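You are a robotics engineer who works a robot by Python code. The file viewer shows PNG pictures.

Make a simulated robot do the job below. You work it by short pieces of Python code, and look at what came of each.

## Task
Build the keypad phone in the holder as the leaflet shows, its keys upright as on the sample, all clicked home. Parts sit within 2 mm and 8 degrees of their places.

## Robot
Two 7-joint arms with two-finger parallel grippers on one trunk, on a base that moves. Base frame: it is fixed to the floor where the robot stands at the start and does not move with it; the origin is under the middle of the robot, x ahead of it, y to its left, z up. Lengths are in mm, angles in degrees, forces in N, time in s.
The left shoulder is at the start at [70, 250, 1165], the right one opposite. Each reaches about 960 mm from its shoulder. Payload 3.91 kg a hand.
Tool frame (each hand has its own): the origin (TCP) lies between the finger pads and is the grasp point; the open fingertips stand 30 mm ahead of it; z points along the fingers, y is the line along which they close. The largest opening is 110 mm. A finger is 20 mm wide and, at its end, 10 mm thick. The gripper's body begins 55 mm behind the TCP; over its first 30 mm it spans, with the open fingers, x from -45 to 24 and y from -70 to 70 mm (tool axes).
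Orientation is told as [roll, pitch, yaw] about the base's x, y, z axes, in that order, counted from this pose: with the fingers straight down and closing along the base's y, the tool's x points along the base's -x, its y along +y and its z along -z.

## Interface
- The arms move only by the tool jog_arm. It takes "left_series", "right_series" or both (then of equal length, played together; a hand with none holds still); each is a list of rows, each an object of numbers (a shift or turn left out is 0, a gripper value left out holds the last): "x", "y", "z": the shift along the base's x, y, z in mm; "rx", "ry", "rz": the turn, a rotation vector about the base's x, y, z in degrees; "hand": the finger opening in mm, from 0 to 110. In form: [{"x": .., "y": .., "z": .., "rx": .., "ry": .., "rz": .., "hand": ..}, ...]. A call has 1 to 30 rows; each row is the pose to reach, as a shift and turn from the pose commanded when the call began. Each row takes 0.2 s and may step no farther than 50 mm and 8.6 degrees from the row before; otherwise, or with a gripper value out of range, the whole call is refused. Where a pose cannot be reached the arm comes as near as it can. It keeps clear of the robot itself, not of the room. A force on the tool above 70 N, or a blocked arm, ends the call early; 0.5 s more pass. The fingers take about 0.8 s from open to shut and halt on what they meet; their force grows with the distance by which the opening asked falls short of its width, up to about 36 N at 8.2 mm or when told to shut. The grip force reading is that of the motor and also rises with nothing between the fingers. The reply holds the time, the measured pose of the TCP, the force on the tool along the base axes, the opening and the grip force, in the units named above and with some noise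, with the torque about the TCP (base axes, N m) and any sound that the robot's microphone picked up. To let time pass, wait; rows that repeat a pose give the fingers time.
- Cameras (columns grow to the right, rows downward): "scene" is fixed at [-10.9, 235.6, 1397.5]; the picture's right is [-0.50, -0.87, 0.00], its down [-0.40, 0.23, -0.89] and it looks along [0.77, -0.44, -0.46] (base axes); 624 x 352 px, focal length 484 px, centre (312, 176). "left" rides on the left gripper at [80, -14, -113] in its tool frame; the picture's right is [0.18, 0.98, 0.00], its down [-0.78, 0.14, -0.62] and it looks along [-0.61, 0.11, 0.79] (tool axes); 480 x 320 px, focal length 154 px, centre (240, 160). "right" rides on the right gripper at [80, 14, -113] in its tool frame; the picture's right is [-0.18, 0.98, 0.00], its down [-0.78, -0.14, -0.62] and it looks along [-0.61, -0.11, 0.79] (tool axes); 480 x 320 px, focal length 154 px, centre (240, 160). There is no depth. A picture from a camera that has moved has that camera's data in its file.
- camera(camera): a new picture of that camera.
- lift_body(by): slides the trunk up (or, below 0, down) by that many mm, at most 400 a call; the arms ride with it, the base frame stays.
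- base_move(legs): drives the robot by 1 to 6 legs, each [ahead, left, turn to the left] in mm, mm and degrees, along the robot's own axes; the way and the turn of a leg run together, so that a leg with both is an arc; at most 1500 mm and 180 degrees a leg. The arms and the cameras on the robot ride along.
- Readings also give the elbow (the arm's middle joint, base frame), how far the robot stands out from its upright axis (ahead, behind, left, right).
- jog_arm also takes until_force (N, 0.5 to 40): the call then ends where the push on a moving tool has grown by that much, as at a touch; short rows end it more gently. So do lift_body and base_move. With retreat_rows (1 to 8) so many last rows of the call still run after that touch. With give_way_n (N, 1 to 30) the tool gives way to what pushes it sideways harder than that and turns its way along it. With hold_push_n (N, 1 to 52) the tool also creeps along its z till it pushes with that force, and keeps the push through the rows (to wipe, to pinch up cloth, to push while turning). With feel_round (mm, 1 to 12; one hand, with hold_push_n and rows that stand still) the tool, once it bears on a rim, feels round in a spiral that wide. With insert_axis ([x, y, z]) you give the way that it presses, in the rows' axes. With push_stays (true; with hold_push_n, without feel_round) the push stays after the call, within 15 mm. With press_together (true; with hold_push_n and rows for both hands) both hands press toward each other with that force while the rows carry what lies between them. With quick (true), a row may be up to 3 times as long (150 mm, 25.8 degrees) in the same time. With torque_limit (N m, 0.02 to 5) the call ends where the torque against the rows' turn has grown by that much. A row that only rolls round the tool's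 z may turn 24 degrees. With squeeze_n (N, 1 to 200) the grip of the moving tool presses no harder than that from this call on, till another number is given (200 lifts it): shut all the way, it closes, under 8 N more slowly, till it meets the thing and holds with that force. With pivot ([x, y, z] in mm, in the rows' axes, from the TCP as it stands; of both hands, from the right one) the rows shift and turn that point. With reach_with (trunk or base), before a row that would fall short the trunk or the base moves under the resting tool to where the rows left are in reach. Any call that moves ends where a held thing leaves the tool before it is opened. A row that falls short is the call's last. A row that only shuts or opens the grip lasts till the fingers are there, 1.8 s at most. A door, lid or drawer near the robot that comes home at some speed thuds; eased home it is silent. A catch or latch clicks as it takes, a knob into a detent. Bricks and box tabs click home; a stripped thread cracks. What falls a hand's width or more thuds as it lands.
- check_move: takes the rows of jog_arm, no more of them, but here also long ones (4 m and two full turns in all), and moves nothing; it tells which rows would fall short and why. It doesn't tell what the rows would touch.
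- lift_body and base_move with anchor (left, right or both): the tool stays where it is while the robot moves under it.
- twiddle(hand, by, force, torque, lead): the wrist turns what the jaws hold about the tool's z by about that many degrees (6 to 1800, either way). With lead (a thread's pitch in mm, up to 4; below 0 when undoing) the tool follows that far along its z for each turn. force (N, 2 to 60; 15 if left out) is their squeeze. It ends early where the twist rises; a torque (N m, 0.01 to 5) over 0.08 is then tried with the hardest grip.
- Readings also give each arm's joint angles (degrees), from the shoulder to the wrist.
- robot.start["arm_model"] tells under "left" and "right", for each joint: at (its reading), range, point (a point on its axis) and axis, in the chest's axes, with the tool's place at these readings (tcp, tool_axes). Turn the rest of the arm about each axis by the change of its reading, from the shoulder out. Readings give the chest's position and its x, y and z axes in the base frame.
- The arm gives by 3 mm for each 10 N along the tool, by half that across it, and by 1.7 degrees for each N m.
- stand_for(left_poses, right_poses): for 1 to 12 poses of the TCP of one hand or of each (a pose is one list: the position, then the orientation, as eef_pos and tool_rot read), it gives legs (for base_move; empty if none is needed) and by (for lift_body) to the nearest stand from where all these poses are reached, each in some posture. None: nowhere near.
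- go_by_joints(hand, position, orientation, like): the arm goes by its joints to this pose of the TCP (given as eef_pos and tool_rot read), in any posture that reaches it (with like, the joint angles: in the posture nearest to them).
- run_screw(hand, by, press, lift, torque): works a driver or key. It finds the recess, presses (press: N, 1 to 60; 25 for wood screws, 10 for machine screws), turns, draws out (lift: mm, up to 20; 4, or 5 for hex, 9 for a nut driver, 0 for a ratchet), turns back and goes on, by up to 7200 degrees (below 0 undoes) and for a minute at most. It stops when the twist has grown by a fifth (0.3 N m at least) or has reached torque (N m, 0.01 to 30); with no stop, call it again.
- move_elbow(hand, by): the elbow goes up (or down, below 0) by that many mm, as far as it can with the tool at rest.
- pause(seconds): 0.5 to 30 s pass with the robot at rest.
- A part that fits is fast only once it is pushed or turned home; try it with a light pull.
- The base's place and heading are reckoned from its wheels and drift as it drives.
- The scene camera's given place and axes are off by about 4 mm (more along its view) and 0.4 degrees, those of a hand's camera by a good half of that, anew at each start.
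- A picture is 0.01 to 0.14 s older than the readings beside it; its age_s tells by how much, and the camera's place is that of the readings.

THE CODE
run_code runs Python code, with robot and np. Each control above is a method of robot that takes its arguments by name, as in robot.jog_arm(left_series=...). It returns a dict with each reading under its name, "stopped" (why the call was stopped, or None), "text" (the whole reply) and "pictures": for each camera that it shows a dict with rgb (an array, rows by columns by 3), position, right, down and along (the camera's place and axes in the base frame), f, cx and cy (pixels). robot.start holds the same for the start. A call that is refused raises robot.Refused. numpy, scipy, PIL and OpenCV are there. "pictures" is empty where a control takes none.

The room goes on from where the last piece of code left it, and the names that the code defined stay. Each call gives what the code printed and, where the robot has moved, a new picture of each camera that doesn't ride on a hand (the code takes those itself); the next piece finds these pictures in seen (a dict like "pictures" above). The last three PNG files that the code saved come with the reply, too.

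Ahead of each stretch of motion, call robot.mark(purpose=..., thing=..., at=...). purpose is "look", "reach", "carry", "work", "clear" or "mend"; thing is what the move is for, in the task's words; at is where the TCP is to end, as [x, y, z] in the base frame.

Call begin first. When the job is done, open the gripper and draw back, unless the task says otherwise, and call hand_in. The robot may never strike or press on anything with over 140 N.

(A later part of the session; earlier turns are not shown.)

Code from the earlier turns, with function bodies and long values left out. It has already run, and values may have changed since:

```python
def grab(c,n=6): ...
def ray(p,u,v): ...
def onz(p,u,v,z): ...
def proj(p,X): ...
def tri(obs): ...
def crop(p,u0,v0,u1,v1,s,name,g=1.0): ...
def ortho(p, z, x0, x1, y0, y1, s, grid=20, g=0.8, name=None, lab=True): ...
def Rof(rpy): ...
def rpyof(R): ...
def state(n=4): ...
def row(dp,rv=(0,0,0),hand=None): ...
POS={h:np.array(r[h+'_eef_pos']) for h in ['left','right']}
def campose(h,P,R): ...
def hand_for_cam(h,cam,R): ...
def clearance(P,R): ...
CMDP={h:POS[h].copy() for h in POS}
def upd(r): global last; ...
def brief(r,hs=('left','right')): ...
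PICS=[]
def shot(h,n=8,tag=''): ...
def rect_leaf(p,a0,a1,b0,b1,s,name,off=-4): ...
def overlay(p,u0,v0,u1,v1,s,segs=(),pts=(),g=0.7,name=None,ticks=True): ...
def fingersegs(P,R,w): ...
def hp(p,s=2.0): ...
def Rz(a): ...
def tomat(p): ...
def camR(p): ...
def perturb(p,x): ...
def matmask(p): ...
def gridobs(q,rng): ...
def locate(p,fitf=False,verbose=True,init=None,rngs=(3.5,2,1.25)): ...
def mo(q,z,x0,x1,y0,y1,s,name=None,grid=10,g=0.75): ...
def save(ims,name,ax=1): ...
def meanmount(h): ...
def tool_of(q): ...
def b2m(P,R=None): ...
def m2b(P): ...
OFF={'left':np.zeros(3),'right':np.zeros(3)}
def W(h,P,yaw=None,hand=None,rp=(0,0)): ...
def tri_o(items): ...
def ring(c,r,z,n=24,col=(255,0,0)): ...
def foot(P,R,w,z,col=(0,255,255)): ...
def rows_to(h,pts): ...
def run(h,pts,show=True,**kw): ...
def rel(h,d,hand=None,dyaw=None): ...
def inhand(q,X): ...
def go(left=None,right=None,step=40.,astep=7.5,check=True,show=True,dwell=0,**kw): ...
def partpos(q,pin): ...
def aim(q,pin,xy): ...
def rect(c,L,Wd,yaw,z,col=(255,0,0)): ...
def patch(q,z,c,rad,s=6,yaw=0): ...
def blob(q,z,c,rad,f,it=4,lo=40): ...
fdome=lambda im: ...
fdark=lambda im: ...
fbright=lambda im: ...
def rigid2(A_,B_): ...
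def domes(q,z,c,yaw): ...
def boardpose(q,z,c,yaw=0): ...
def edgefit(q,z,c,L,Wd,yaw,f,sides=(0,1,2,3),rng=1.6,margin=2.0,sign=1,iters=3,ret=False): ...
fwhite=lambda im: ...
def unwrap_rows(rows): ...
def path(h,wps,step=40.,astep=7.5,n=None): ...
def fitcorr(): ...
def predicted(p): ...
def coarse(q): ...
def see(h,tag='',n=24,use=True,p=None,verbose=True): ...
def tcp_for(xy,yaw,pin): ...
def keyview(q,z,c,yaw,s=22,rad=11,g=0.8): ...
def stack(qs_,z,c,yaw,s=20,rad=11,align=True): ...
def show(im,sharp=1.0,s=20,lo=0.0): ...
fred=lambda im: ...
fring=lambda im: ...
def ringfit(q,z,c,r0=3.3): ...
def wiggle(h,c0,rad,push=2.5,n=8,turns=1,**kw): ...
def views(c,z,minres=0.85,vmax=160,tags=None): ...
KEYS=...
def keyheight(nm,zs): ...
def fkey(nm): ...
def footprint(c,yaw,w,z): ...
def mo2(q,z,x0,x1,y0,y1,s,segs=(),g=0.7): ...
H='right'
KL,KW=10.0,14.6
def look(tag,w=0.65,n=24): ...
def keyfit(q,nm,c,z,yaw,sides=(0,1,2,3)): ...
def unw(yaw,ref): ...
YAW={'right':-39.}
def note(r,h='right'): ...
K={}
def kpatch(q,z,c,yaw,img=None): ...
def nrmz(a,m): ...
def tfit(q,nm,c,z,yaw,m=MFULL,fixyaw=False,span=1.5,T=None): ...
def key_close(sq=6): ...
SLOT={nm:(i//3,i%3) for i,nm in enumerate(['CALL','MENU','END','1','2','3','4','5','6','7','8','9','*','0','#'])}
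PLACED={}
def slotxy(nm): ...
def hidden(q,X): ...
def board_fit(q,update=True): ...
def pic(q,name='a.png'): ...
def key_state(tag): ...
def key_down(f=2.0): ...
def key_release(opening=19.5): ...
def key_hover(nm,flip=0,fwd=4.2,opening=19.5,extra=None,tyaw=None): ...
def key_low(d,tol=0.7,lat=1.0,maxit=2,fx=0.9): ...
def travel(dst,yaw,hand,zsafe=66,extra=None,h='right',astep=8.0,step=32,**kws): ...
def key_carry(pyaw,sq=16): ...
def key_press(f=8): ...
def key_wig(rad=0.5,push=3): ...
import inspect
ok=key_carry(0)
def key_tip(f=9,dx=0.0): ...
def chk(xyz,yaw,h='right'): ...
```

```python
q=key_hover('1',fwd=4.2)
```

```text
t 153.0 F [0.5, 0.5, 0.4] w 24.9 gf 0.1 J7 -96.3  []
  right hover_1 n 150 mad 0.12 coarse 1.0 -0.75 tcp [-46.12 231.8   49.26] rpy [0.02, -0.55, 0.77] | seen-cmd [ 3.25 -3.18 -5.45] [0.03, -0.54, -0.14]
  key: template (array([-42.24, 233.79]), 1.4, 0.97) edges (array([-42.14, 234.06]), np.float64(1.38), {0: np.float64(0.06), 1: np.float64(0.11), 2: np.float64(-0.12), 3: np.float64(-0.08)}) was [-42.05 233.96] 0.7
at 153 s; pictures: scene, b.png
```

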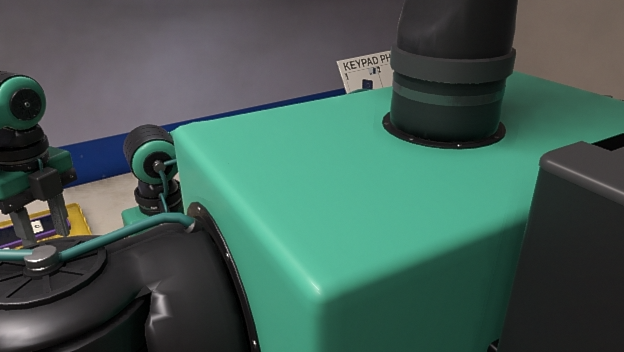

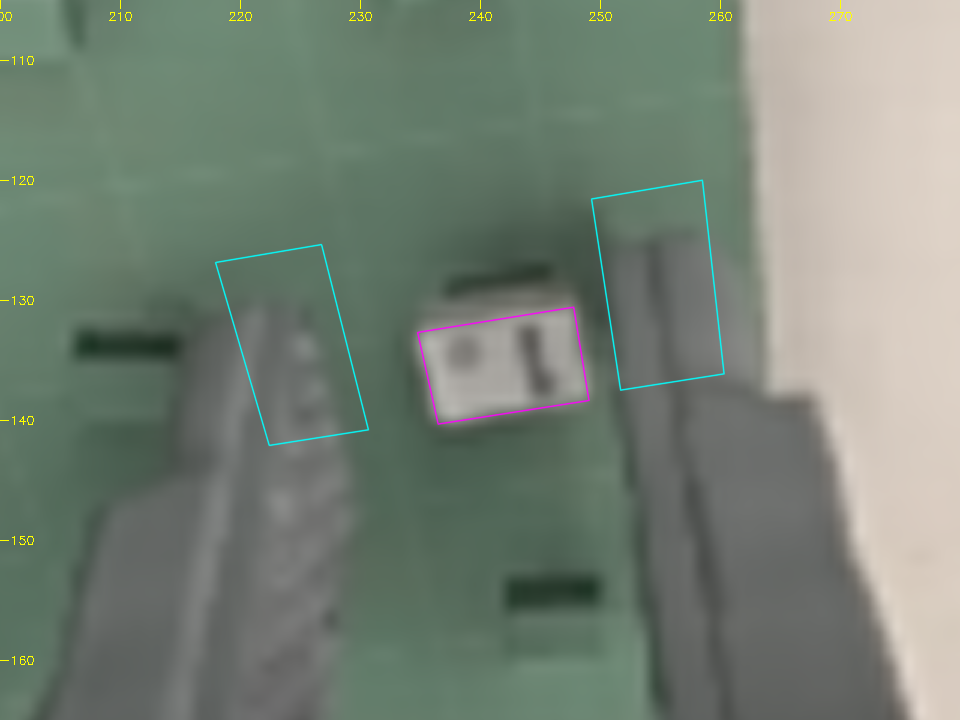

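```python
K['c']=np.array([-42.15,233.95]);K['yaw']=1.1;K['tyaw']=1.3
ok=key_low(2.6,tol=0.6)
print(ok)
if ok: key_close(6)
```

```text
t 154.1 F [-0.5, -0.6, 0.5] w 19.2 gf 0.0 J7 -96.8  []
  right low_1 n 145 mad 0.12 coarse -1.0 -1.25 tcp [-47.26 234.84  39.56] rpy [0.19, -0.59, 1.25] | seen-cmd [ 2.31 -1.97 -6.14] [0.21, -0.59, -0.05]
  err [ 0.91 -0.74  0.84] tool [-0.9  -0.75 -0.83]
  t 154.6 F [-1.2, 0.1, -0.3] w 19.2 gf 0.0 J7 -97.0  []
  right low_1 n 149 mad 0.11 coarse -1.25 -1.0 tcp [-45.94 234.24  40.61] rpy [0.21, -0.56, 1.26] | seen-cmd [ 3.   -2.05 -5.68] [0.22, -0.56, -0.04]
  err [-0.41 -0.14 -0.21] tool [ 0.42 -0.13  0.21]
True
  t 155.4 F [-0.1, 0.5, 0.1] w 14.1 gf 7.5 J7 -97.0  []
  right grip_1 n 148 mad 0.13 coarse -0.5 0.0 tcp [-46.39 234.34  40.73] rpy [0.11, -0.44, 1.26] | seen-cmd [ 2.55 -1.96 -5.56] [0.12, -0.44, -0.04]
  in hand: before [-4.02 -0.53 27.76] seen [-3.81 -0.26 27.76] skew -0.1 ncc 0.93 grip depth 2.24
at 155 s; pictures: scene, a.png
```

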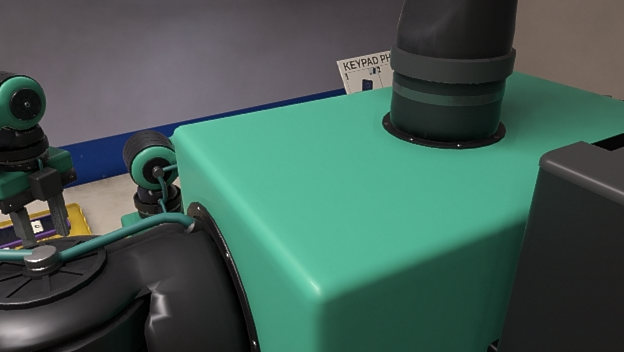

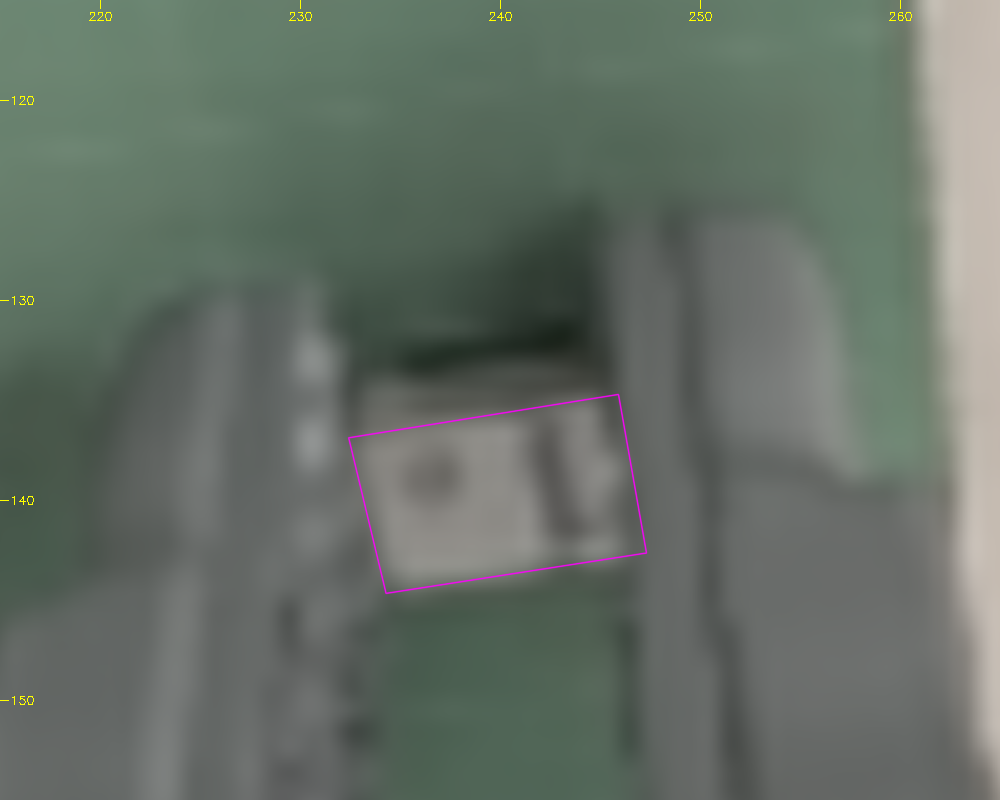

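```python
print({k:slotxy(k).round(2).tolist() for k in SLOT})
ok=key_carry(0)
print(ok)
if ok: key_down()
```

```text
{'CALL': [-50.19, 67.33], 'MENU': [-50.12, 50.97], 'END': [-50.05, 34.61], '1': [-61.95, 67.28], '2': [-61.88, 50.92], '3': [-61.81, 34.56], '4': [-73.71, 67.23], '5': [-73.64, 50.87], '6': [-73.57, 34.51], '7': [-85.47, 67.18], '8': [-85.4, 50.82], '9': [-85.33, 34.46], '*': [-97.23, 67.13], '0': [-97.16, 50.77], '#': [-97.09, 34.41]}
  t 157.5 F [-0.3, 0.2, -1.0] w 13.8 gf 13.5 J7 -99.3  []
  right over_1 n 232 mad 0.14 coarse -0.75 -0.5 tcp [-64.71  69.12  62.95] rpy [0.08, -0.44, -0.29] | seen-cmd [ 3.75 -0.46 -6.06] [0.08, -0.44, -0.29]
  board [-73.47  50.68] yaw 0.35 n 9 res 0.11
  key [-60.7   68.88  35.22] in hand now [-3.71 -0.34 27.76] skew -0.1 ncc 0.87 pocket [-61.81  67.11]
True
  t 160.0 F [1.6, -0.4, 1.3] w 13.8 gf 13.3 J7 -99.7 stopped in row 10 (right hand): the force on the tool changed by as much as []
  right down_1 n 216 mad 0.15 coarse -0.75 -0.25 tcp [-66.61  67.6   55.  ] rpy [-0.04, -0.49, 0.18] | seen-cmd [ 2.72 -0.57 -3.76] [-0.04, -0.49, -0.34]
  board [-73.68  50.78] yaw 0.22 n 8 res 0.10
  key above seat 1.68 to go [ 0.62 -0.11] in hand now [-3.81 -0.33 27.76] skew 1.2 ncc 0.86 tips z 25.00
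at 160 s; pictures: scene, a.png
```

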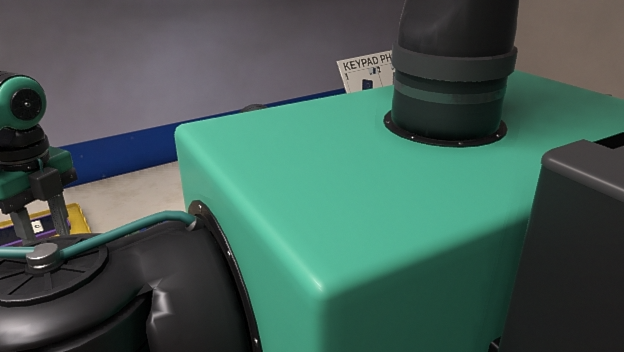

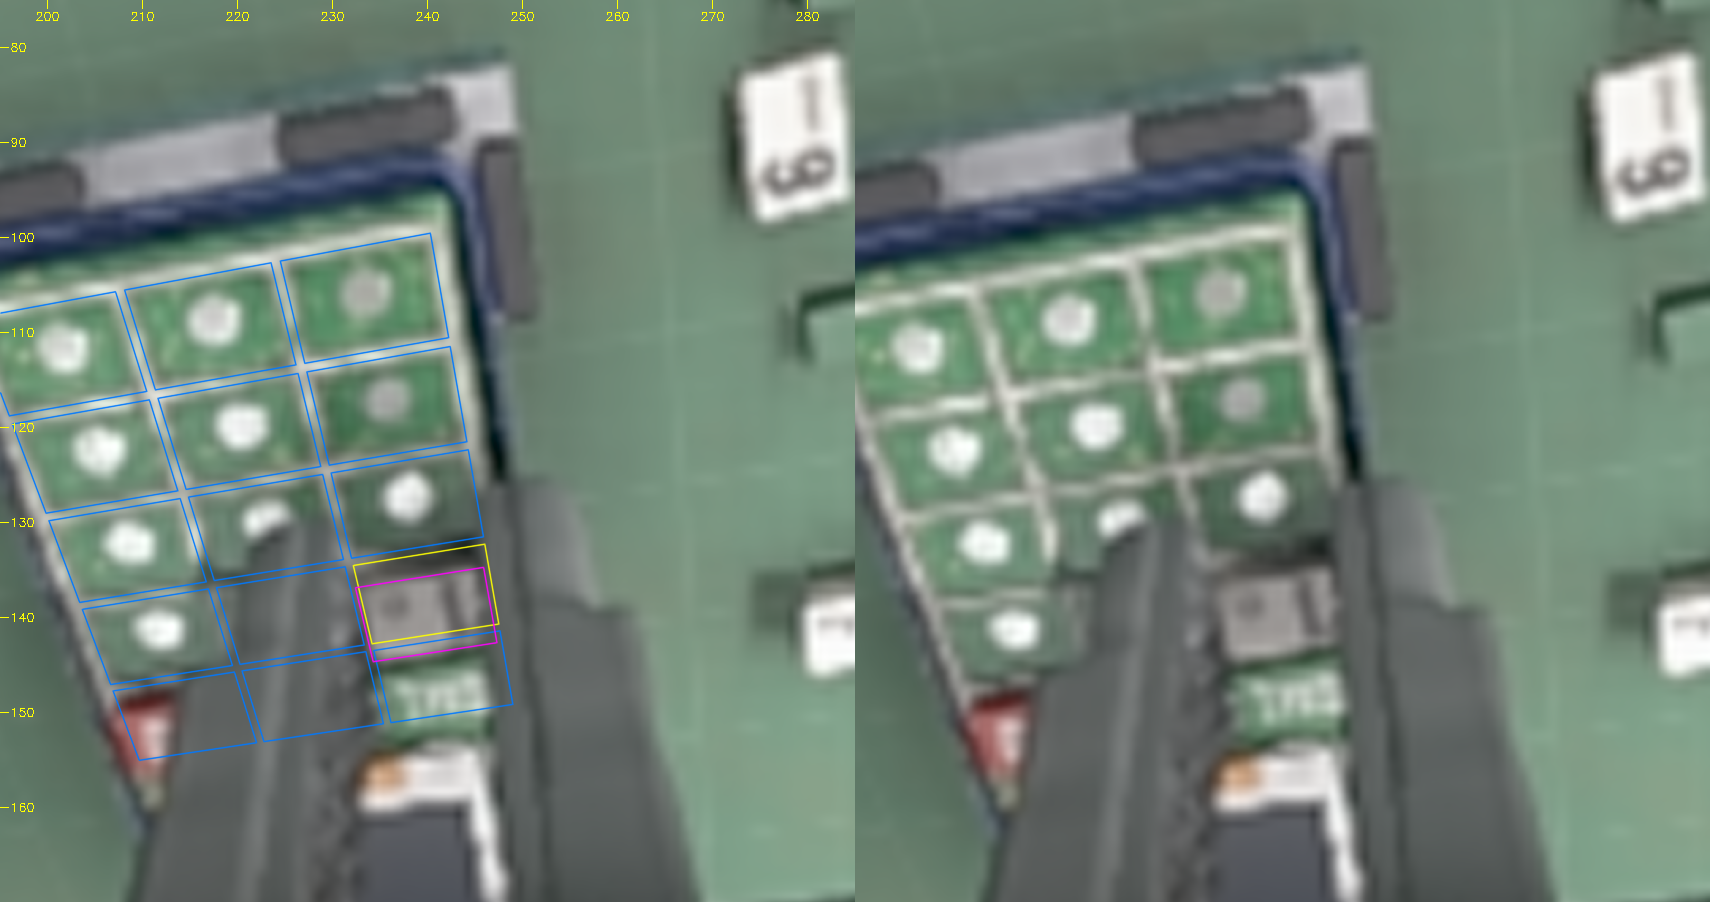

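```python
s=key_press()
print(s)
if s: key_release()
```

```text
t 161.5 F [0.5, -1.4, -1.2] w 13.8 gf 13.5 J7 -99.9 stopped in row 5 (right hand): the force on the tool changed by as much as  ['heard: snap']
  right press_1 n 218 mad 0.14 coarse 0.0 0.5 tcp [-65.94  67.22  54.22] rpy [-0.01, -0.4, 0.21] | seen-cmd [ 3.07 -0.9  -5.04] [-0.01, -0.4, -0.31]
  board [-73.23  50.6 ] yaw 0.28 n 8 res 0.09
  key above seat 0.89 to go [0.43 0.09] in hand now [-4.07 -0.37 27.76] skew 0.4 ncc 0.86 tips z 24.22
True
  t 162.0 F [-0.6, 0.1, -0.3] w 19.7 gf 0.2 J7 -99.9  []
at 162 s; pictures: scene, a.png
```

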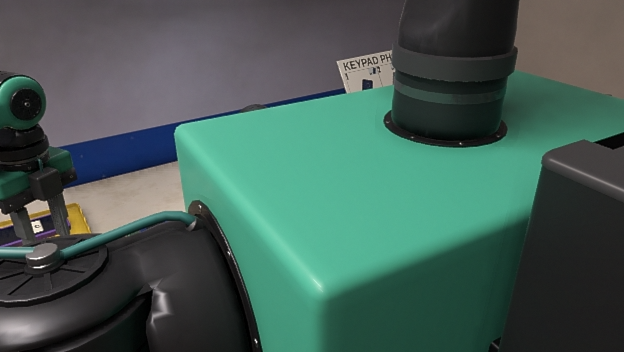

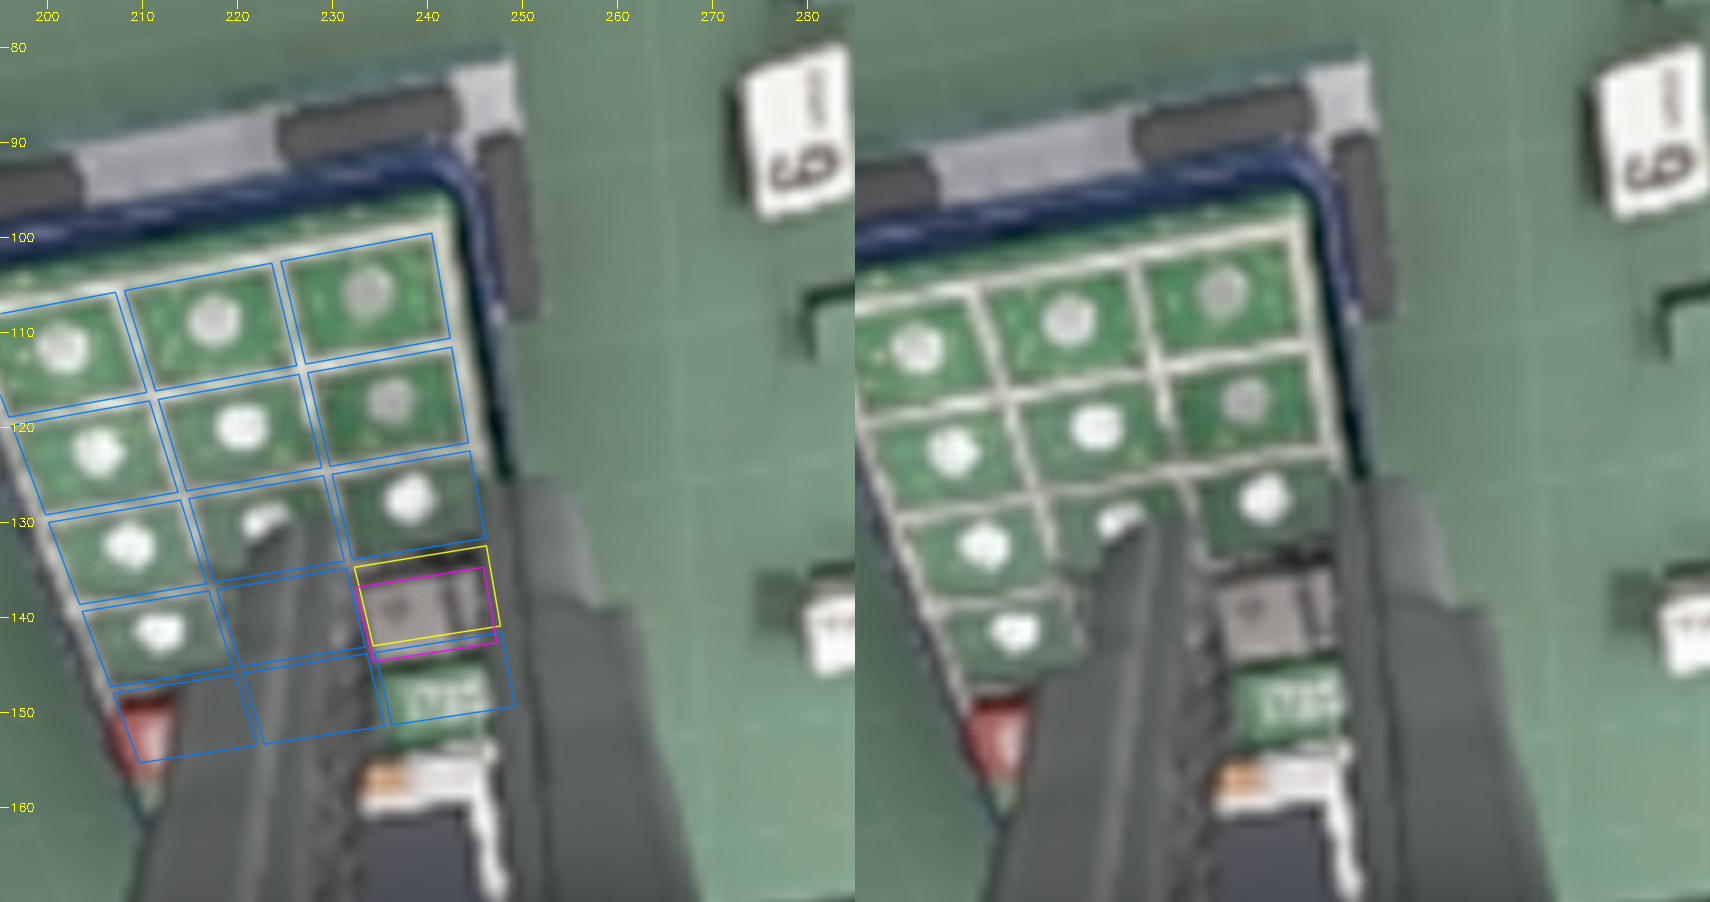

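```python
print(KEYS['3'])
q=key_hover('3',fwd=4.2)
```

```text
(array([ 77.695, 135.64 ]), 6.3, np.float64(-54.705))
  t 164.3 F [-1.2, 0.2, 0.2] w 19.7 gf 0.1 J7 -62.1  []
  right hover_3 n 146 mad 0.11 coarse 0.25 -0.25 tcp [ 74.68 136.65  44.84] rpy [0.11, -0.36, -54.68] | seen-cmd [ 2.33 -3.34 -3.41] [-0.24, -0.3, -0.18]
  key: template (array([ 77.76, 135.8 ]), -54.7, 0.94) edges (array([ 77.66, 135.88]), np.float64(-57.19), {0: np.float64(0.1), 1: np.float64(-0.13), 2: np.float64(-0.02), 3: np.float64(0.06)}) was [ 77.69 135.64] -54.7
at 164 s; pictures: scene, b.png
```

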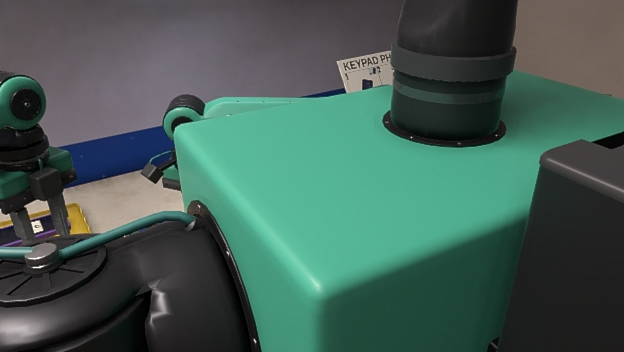

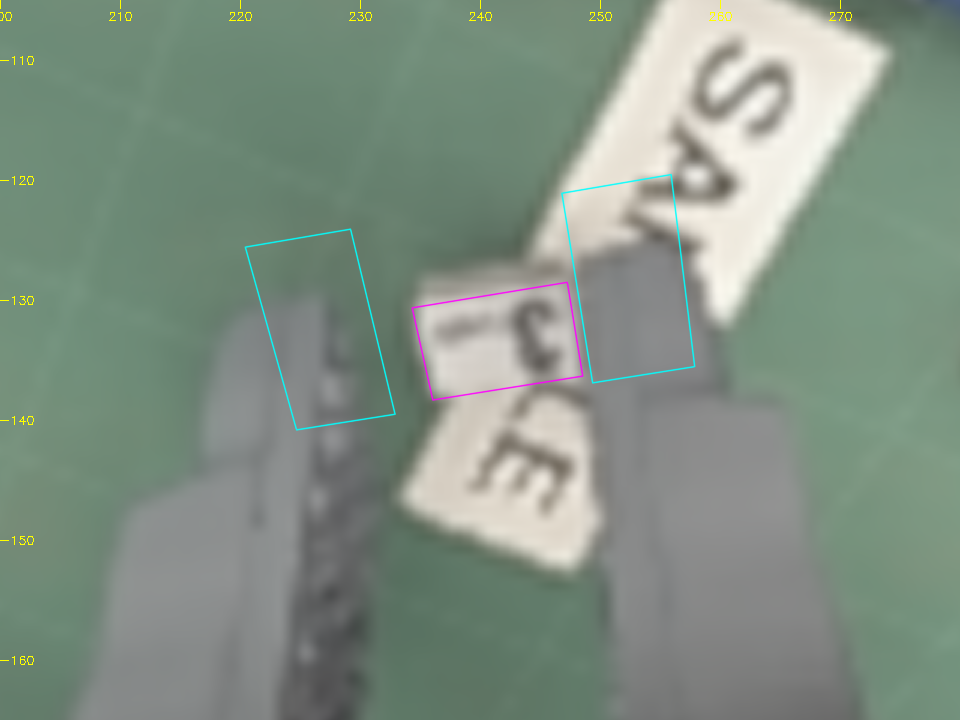

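```python
K['c']=np.array([77.72,135.8]);K['yaw']=-55.2;K['tyaw']=-55.0
ok=key_low(2.5,tol=0.6)
print(ok)
q=K['ql'];print(tfit(q,'3',K['c'],K['z'],K['yaw']),keyfit(q,'3',K['c'],K['z'],K['yaw']))
overlay(q,215,115,265,155,20,rect(K['c'],KL,KW,K['yaw'],K['z'],(255,0,255))+rect(K['c'],KL,KW,K['yaw'],0.3,(255,255,0)),name='a.png')
```

```text
t 165.3 F [0.9, 0.1, 0.6] w 19.7 gf 0.0 J7 -61.8  []
  right low_3 n 133 mad 0.14 coarse 0.5 -0.25 tcp [ 75.62 141.09  32.74] rpy [0.03, -0.4, -55.14] | seen-cmd [ 2.59 -1.12 -4.78] [-0.31, -0.26, -0.14]
  err [-0.11 -1.71  1.06] tool [-1.35 -1.06 -1.05]
  t 165.8 F [0.0, -0.5, 0.4] w 19.7 gf 0.0 J7 -61.9  []
  right low_3 n 141 mad 0.16 coarse 0.0 -0.5 tcp [ 75.96 138.78  33.68] rpy [0.06, -0.39, -55.14] | seen-cmd [ 3.   -2.23 -4.58] [-0.29, -0.27, -0.14]
  err [-0.44  0.6   0.12] tool [ 0.74 -0.02 -0.13]
True
(array([ 77.81, 135.82]), -54.5, 0.95) (array([ 77.68, 136.09]), np.float64(-55.84), {0: np.float64(0.05), 1: np.float64(-0.06), 2: np.float64(-0.01), 3: np.float64(0.07)})
at 166 s; pictures: scene, a.png
```

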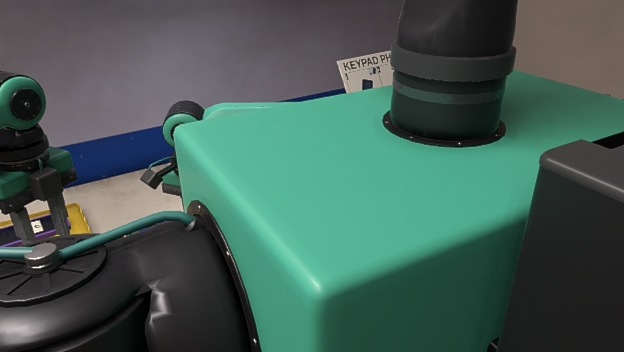

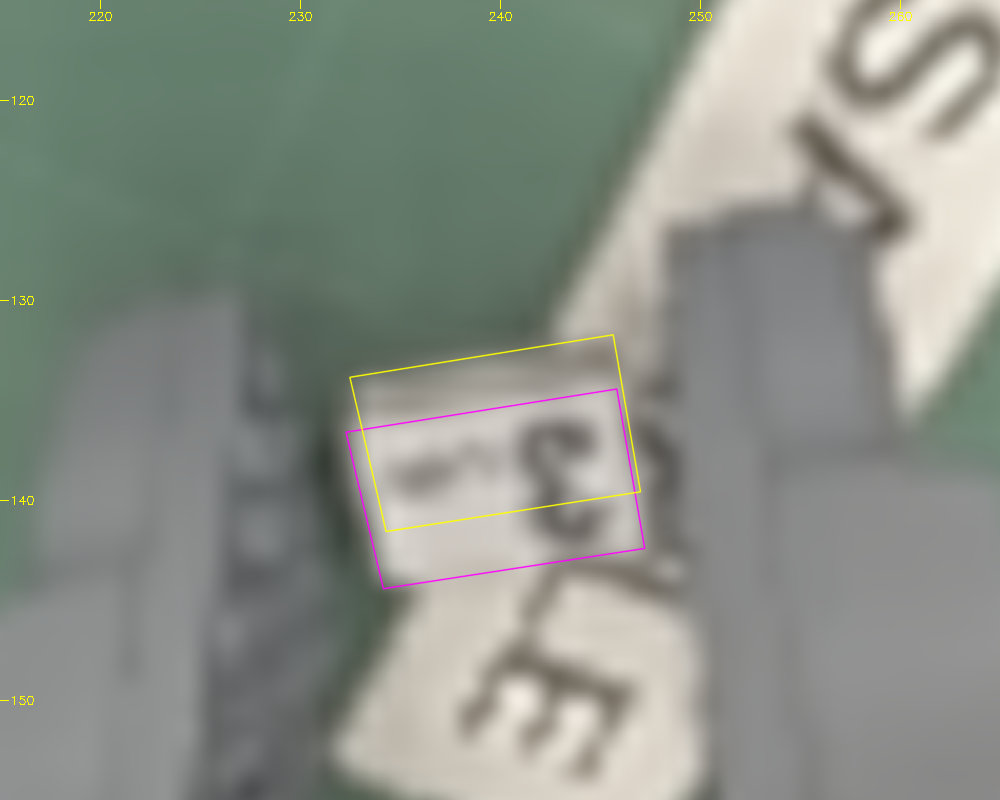

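```python
src=inspect.getsource(key_close).replace("def key_close(sq=6):","def key_close(sq=6,trim=0.0):\n    e=(np.array(tcp_for(K['c'],K['tyaw'],(-K['fwd'],-0.25))+[0])-K['ql']['TP']*[1,1,0])*trim").replace("rel(H,[0,0,0],0)","rel(H,e,0)")
exec(src)
q=key_close(6,trim=0.8)
```

```text
t 167.1 F [-0.8, 0.9, -0.3] w 14.0 gf 7.7 J7 -61.9  []
  right grip_3 n 139 mad 0.14 coarse 1.25 0.25 tcp [ 75.69 140.18  33.95] rpy [0.25, -0.24, -55.12] | seen-cmd [ 3.08 -1.31 -4.31] [-0.05, -0.34, -0.12]
  in hand: before [-4.64 -0.96 27.67] seen [-5.12 -0.36 27.67] skew -0.8 ncc 0.92 grip depth 2.33
at 167 s; pictures: scene, a.png
```

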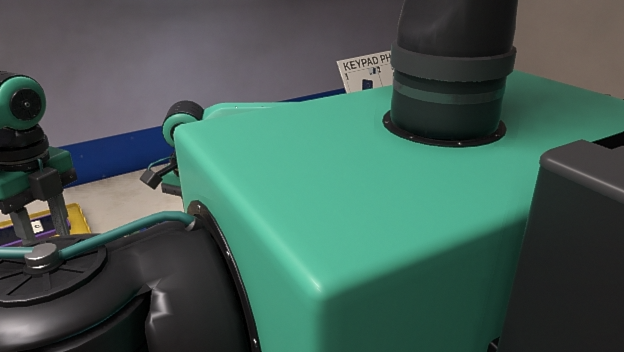

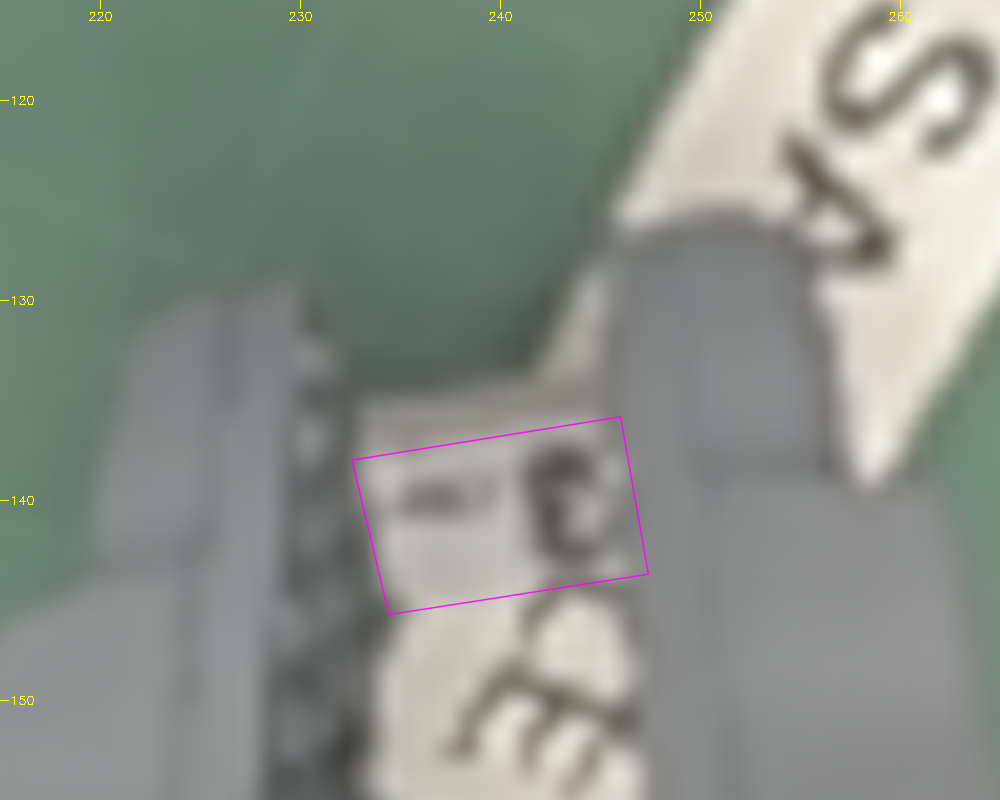

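```python
ok=key_carry(0)
print(ok)
if ok: key_down()
```

```text
t 169.6 F [-1.0, -0.2, -0.1] w 13.9 gf 13.3 J7 -101.6  []
  right over_3 n 216 mad 0.15 coarse -0.5 -0.5 tcp [-67.52  35.47  63.44] rpy [-0.12, -0.09, -0.22] | seen-cmd [ 1.96 -0.87 -4.25] [-0.12, -0.09, -0.22]
  board [-73.6   50.71] yaw 0.23 n 8 res 0.13
  key [-62.35  35.04  35.77] in hand now [-4.95 -0.43 27.67] skew -0.5 ncc 0.82 pocket [-61.77  34.4 ]
True
  t 171.8 F [-1.4, -0.5, -0.1] w 13.9 gf 13.6 J7 -102.6 stopped in row 9 (right hand): the force on the tool changed by as much as  []
  right down_3 n 207 mad 0.16 coarse -0.75 -0.75 tcp [-65.65  34.43  54.97] rpy [-0.13, -0.01, 0.23] | seen-cmd [ 3.36 -1.37 -4.09] [-0.13, -0.01, -0.17]
  board [-72.9   50.69] yaw 0.14 n 8 res 0.06
  key above seat 1.70 to go [-0.49  0.27] in hand now [-5.14 -0.4  27.67] skew -0.3 ncc 0.85 tips z 24.97
at 172 s; pictures: scene, a.png
```

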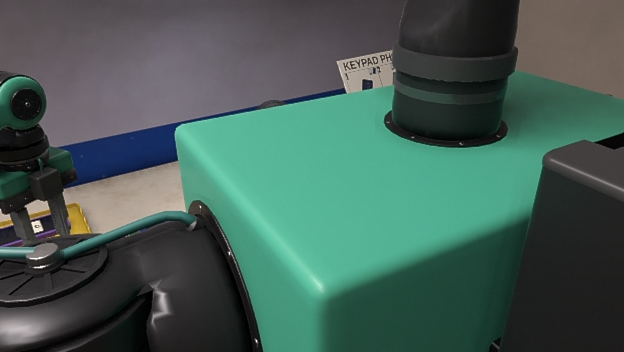

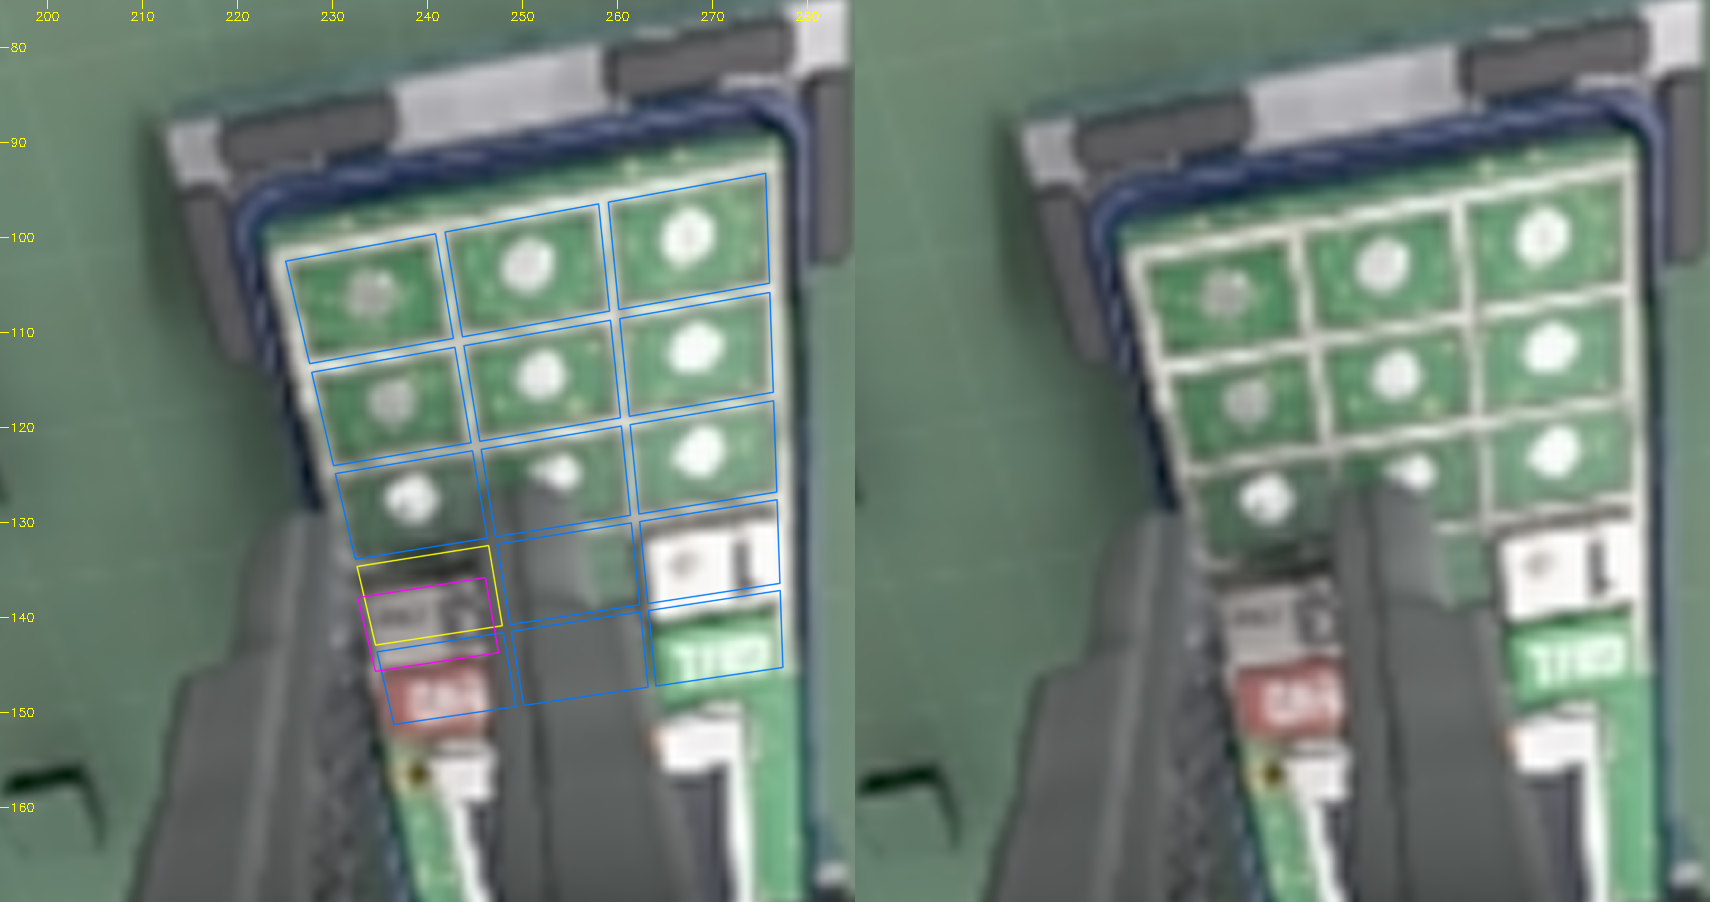

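```python
s=key_press()
print(s)
if s: key_release()
```

```text
t 173.4 F [0.9, -0.6, -0.9] w 13.9 gf 13.5 J7 -102.4 stopped in row 5 (right hand): the force on the tool changed by as much as  ['heard: snap']
  right press_3 n 207 mad 0.17 coarse -1.5 -0.75 tcp [-66.48  34.4   53.89] rpy [-0.13, -0.3, 0.19] | seen-cmd [ 2.78 -1.53 -3.87] [-0.13, -0.3, -0.21]
  board [-72.92  50.79] yaw 0.28 n 8 res 0.08
  key above seat 0.65 to go [0.22 0.43] in hand now [-5.17 -0.43 27.67] skew -0.5 ncc 0.84 tips z 23.89
True
  t 173.9 F [0.1, -0.6, 0.0] w 19.9 gf 0.1 J7 -102.3  []
at 174 s; pictures: scene, a.png
```

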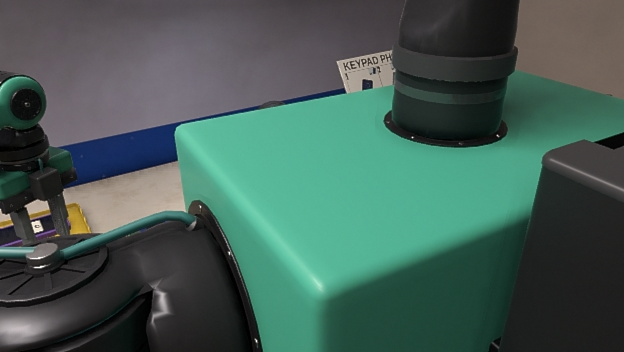

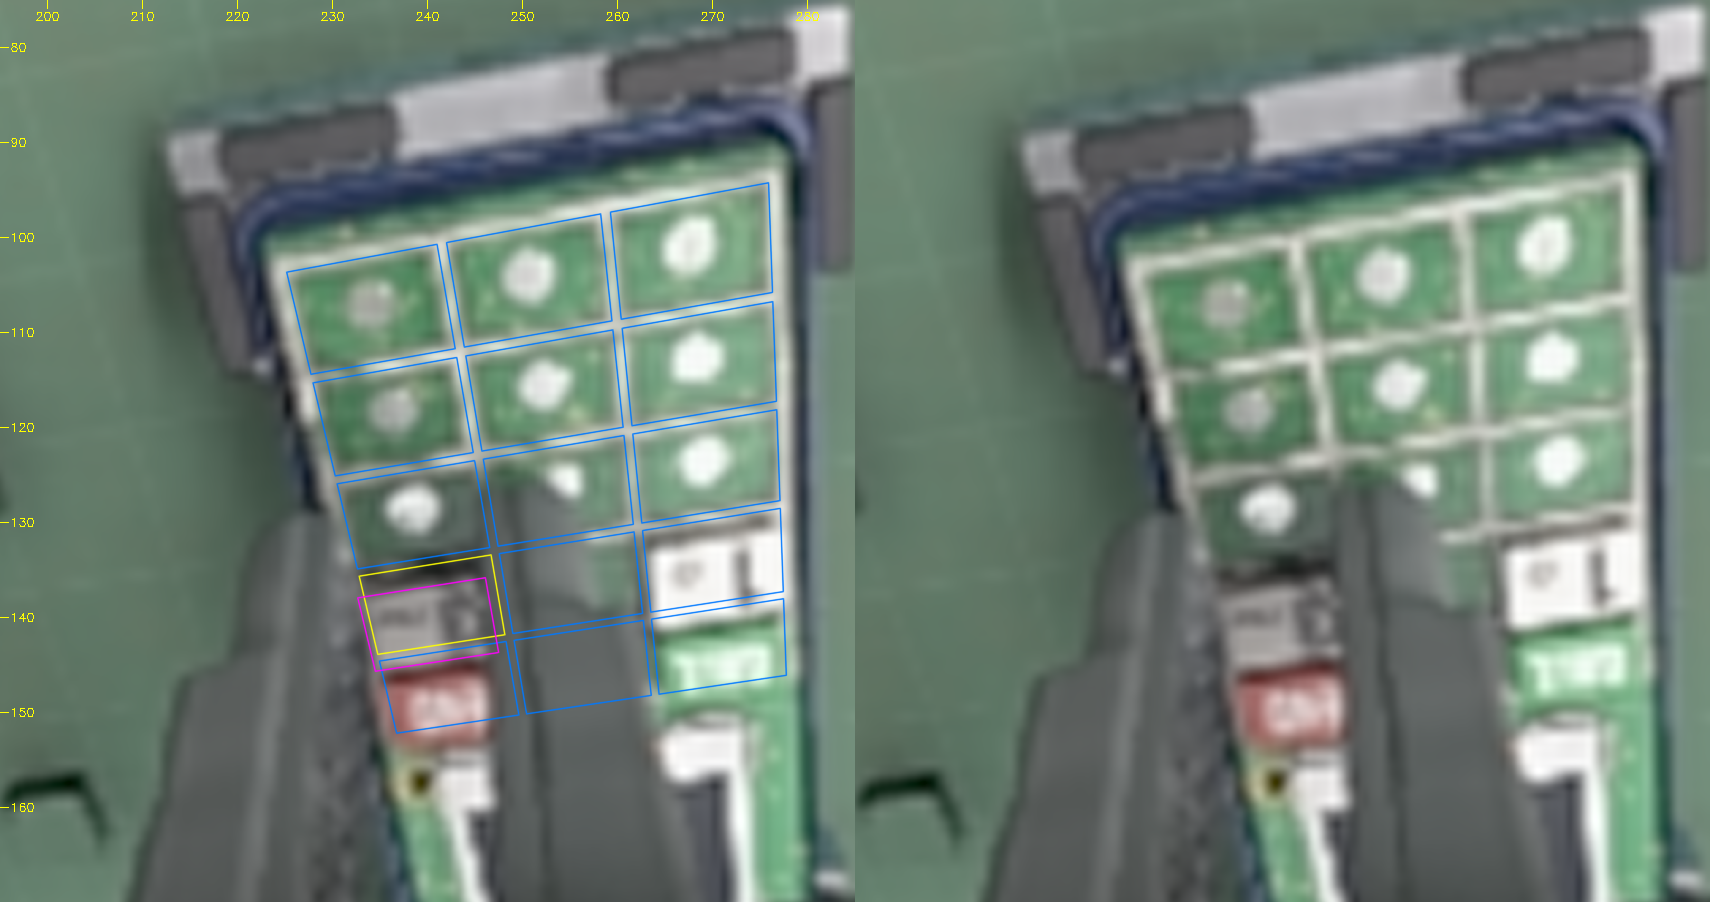

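```python
q=key_hover('2',fwd=0.0)
f=tfit(q,'2',K['c'],K['z'],K['yaw'])
if f[2]>0.9 and np.linalg.norm(f[0]-K['c'])<0.8:
    K['c']=(K['c']+f[0])/2
    ok=key_low(1.7,tol=0.4,fx=2)
    print(ok)
    if ok: key_close(6)
```

```text
t 175.7 F [-0.1, 0.5, 0.0] w 19.9 gf 0.1 J7 -87.5  []
  right hover_2 n 69 mad 0.12 coarse -1.5 -0.75 tcp [-115.2   196.74   50.86] rpy [-0.21, -0.23, 1.66] | seen-cmd [ 3.45 -0.9  -3.17] [-0.21, -0.24, -0.3]
  key: template (array([-115.62,  196.03]), 1.6, 0.93) edges (array([-115.98,  196.34]), np.float64(0.89), {0: np.float64(0.11), 1: np.float64(0.07), 2: np.float64(-0.2), 3: np.float64(-0.09)}) was [-115.88  196.03] 1.8
  t 176.8 F [0.1, 0.4, -0.2] w 19.9 gf 0.0 J7 -87.6  []
  right low_2 n 58 mad 0.13 coarse -0.5 -0.25 tcp [-116.13  197.01   42.4 ] rpy [-0.06, -0.34, 1.73] | seen-cmd [ 2.95 -0.27 -2.24] [-0.05, -0.34, -0.23]
  err [ 0.37 -0.73 -1.1 ] tool [-0.34 -0.74  1.1 ]
  t 177.3 F [-0.5, 0.5, 0.4] w 19.9 gf 0.2 J7 -87.7  []
  right low_2 n 54 mad 0.13 coarse -2.25 -0.25 tcp [-115.83  195.68   39.83] rpy [-0.17, -0.39, 1.66] | seen-cmd [ 2.99 -1.08 -4.03] [-0.16, -0.4, -0.3]
  err [0.07 0.6  1.47] tool [-0.09  0.59 -1.47]
  t 177.8 F [0.2, -0.6, -0.1] w 19.9 gf 0.0 J7 -87.6  []
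  right low_2 n 58 mad 0.15 coarse 0.5 -0.25 tcp [-116.28  196.19   41.18] rpy [-0.17, -0.34, 1.67] | seen-cmd [ 2.49 -0.99 -3.71] [-0.15, -0.35, -0.29]
  err [0.52 0.09 0.12] tool [-0.52  0.07 -0.12]
True
  t 178.8 F [-0.2, -0.5, -0.7] w 14.4 gf 5.2 J7 -87.5  []
  right grip_2 n 57 mad 0.13 coarse 0.5 -0.25 tcp [-116.93  196.1    41.85] rpy [-0.23, -0.2, 1.72] | seen-cmd [ 1.84 -1.09 -3.05] [-0.22, -0.21, -0.24]
  in hand: before [-1.08  0.01 28.85] seen [-0.64 -0.31 28.85] skew 1.5 ncc 0.88 grip depth 1.15
at 179 s; pictures: scene, b.png, a.png
```

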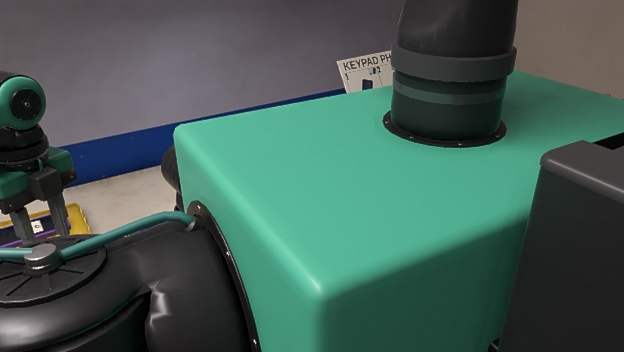

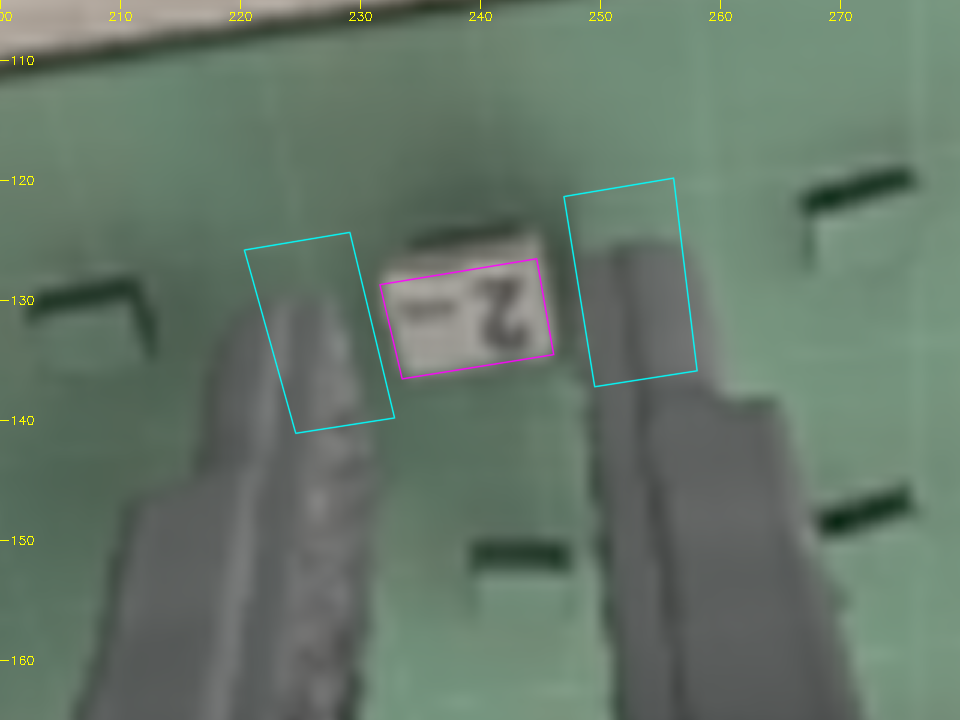

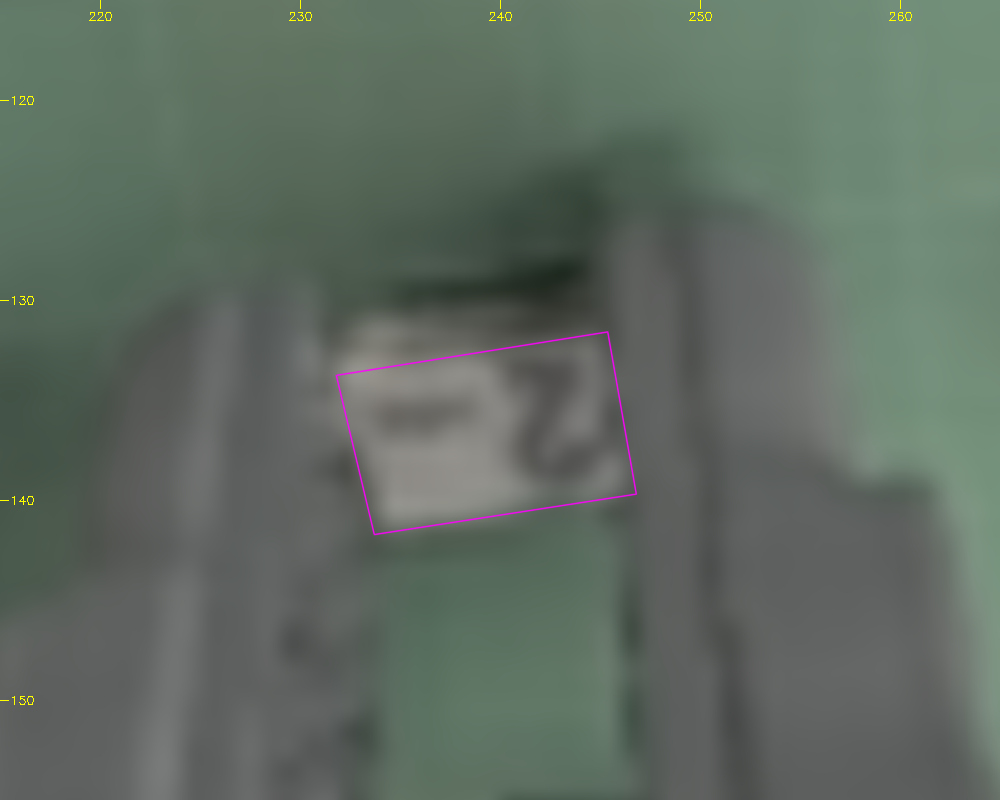

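```python
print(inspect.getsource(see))
for i in range(4):
    old=OFF[H].copy(); q=see(H,'grip2_%d'%i,n=32); OFF[H]=old
    print(b2m(POS[H]).round(2))
print([k for k in K['ql'].keys()])
for t in ['hover_2','low_2','grip_2','hover_1','low_1','grip_1','down_1','press_1']:
    q=PICS[t]; print(t,q['TP'].round(2),{k:np.round(v,2) for k,v in q.items() if k in('position','P','pos','eef')})
```

```text
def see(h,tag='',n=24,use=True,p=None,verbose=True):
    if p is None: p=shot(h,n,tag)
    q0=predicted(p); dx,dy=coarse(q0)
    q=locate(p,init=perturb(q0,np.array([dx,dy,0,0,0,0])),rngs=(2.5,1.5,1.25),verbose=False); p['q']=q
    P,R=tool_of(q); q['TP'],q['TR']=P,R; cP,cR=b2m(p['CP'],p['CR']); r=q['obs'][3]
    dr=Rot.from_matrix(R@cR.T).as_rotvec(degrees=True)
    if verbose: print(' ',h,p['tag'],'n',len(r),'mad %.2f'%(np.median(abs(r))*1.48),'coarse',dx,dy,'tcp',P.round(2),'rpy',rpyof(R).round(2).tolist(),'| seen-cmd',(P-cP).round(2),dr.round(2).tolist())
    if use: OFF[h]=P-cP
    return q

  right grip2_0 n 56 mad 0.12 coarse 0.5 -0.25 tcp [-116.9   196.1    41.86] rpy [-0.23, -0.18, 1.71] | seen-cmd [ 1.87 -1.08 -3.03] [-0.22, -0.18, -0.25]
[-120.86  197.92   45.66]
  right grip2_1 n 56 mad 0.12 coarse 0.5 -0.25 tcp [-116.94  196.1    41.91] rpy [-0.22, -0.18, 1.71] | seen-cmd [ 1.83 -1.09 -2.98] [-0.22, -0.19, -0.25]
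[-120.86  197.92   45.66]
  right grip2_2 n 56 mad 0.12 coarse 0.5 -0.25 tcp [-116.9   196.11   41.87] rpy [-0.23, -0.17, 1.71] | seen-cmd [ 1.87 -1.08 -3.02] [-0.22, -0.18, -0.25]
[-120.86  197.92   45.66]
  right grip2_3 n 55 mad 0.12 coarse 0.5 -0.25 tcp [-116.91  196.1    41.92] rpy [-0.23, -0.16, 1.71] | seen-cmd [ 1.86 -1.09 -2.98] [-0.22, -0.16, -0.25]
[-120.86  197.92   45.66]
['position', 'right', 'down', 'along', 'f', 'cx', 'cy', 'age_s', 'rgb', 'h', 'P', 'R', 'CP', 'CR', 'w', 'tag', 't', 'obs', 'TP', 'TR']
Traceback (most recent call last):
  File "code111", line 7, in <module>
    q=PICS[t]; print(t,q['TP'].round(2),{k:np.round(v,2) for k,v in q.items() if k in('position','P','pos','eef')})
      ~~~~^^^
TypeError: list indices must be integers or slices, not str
at 179 s; pictures: none, as the robot has not moved
```

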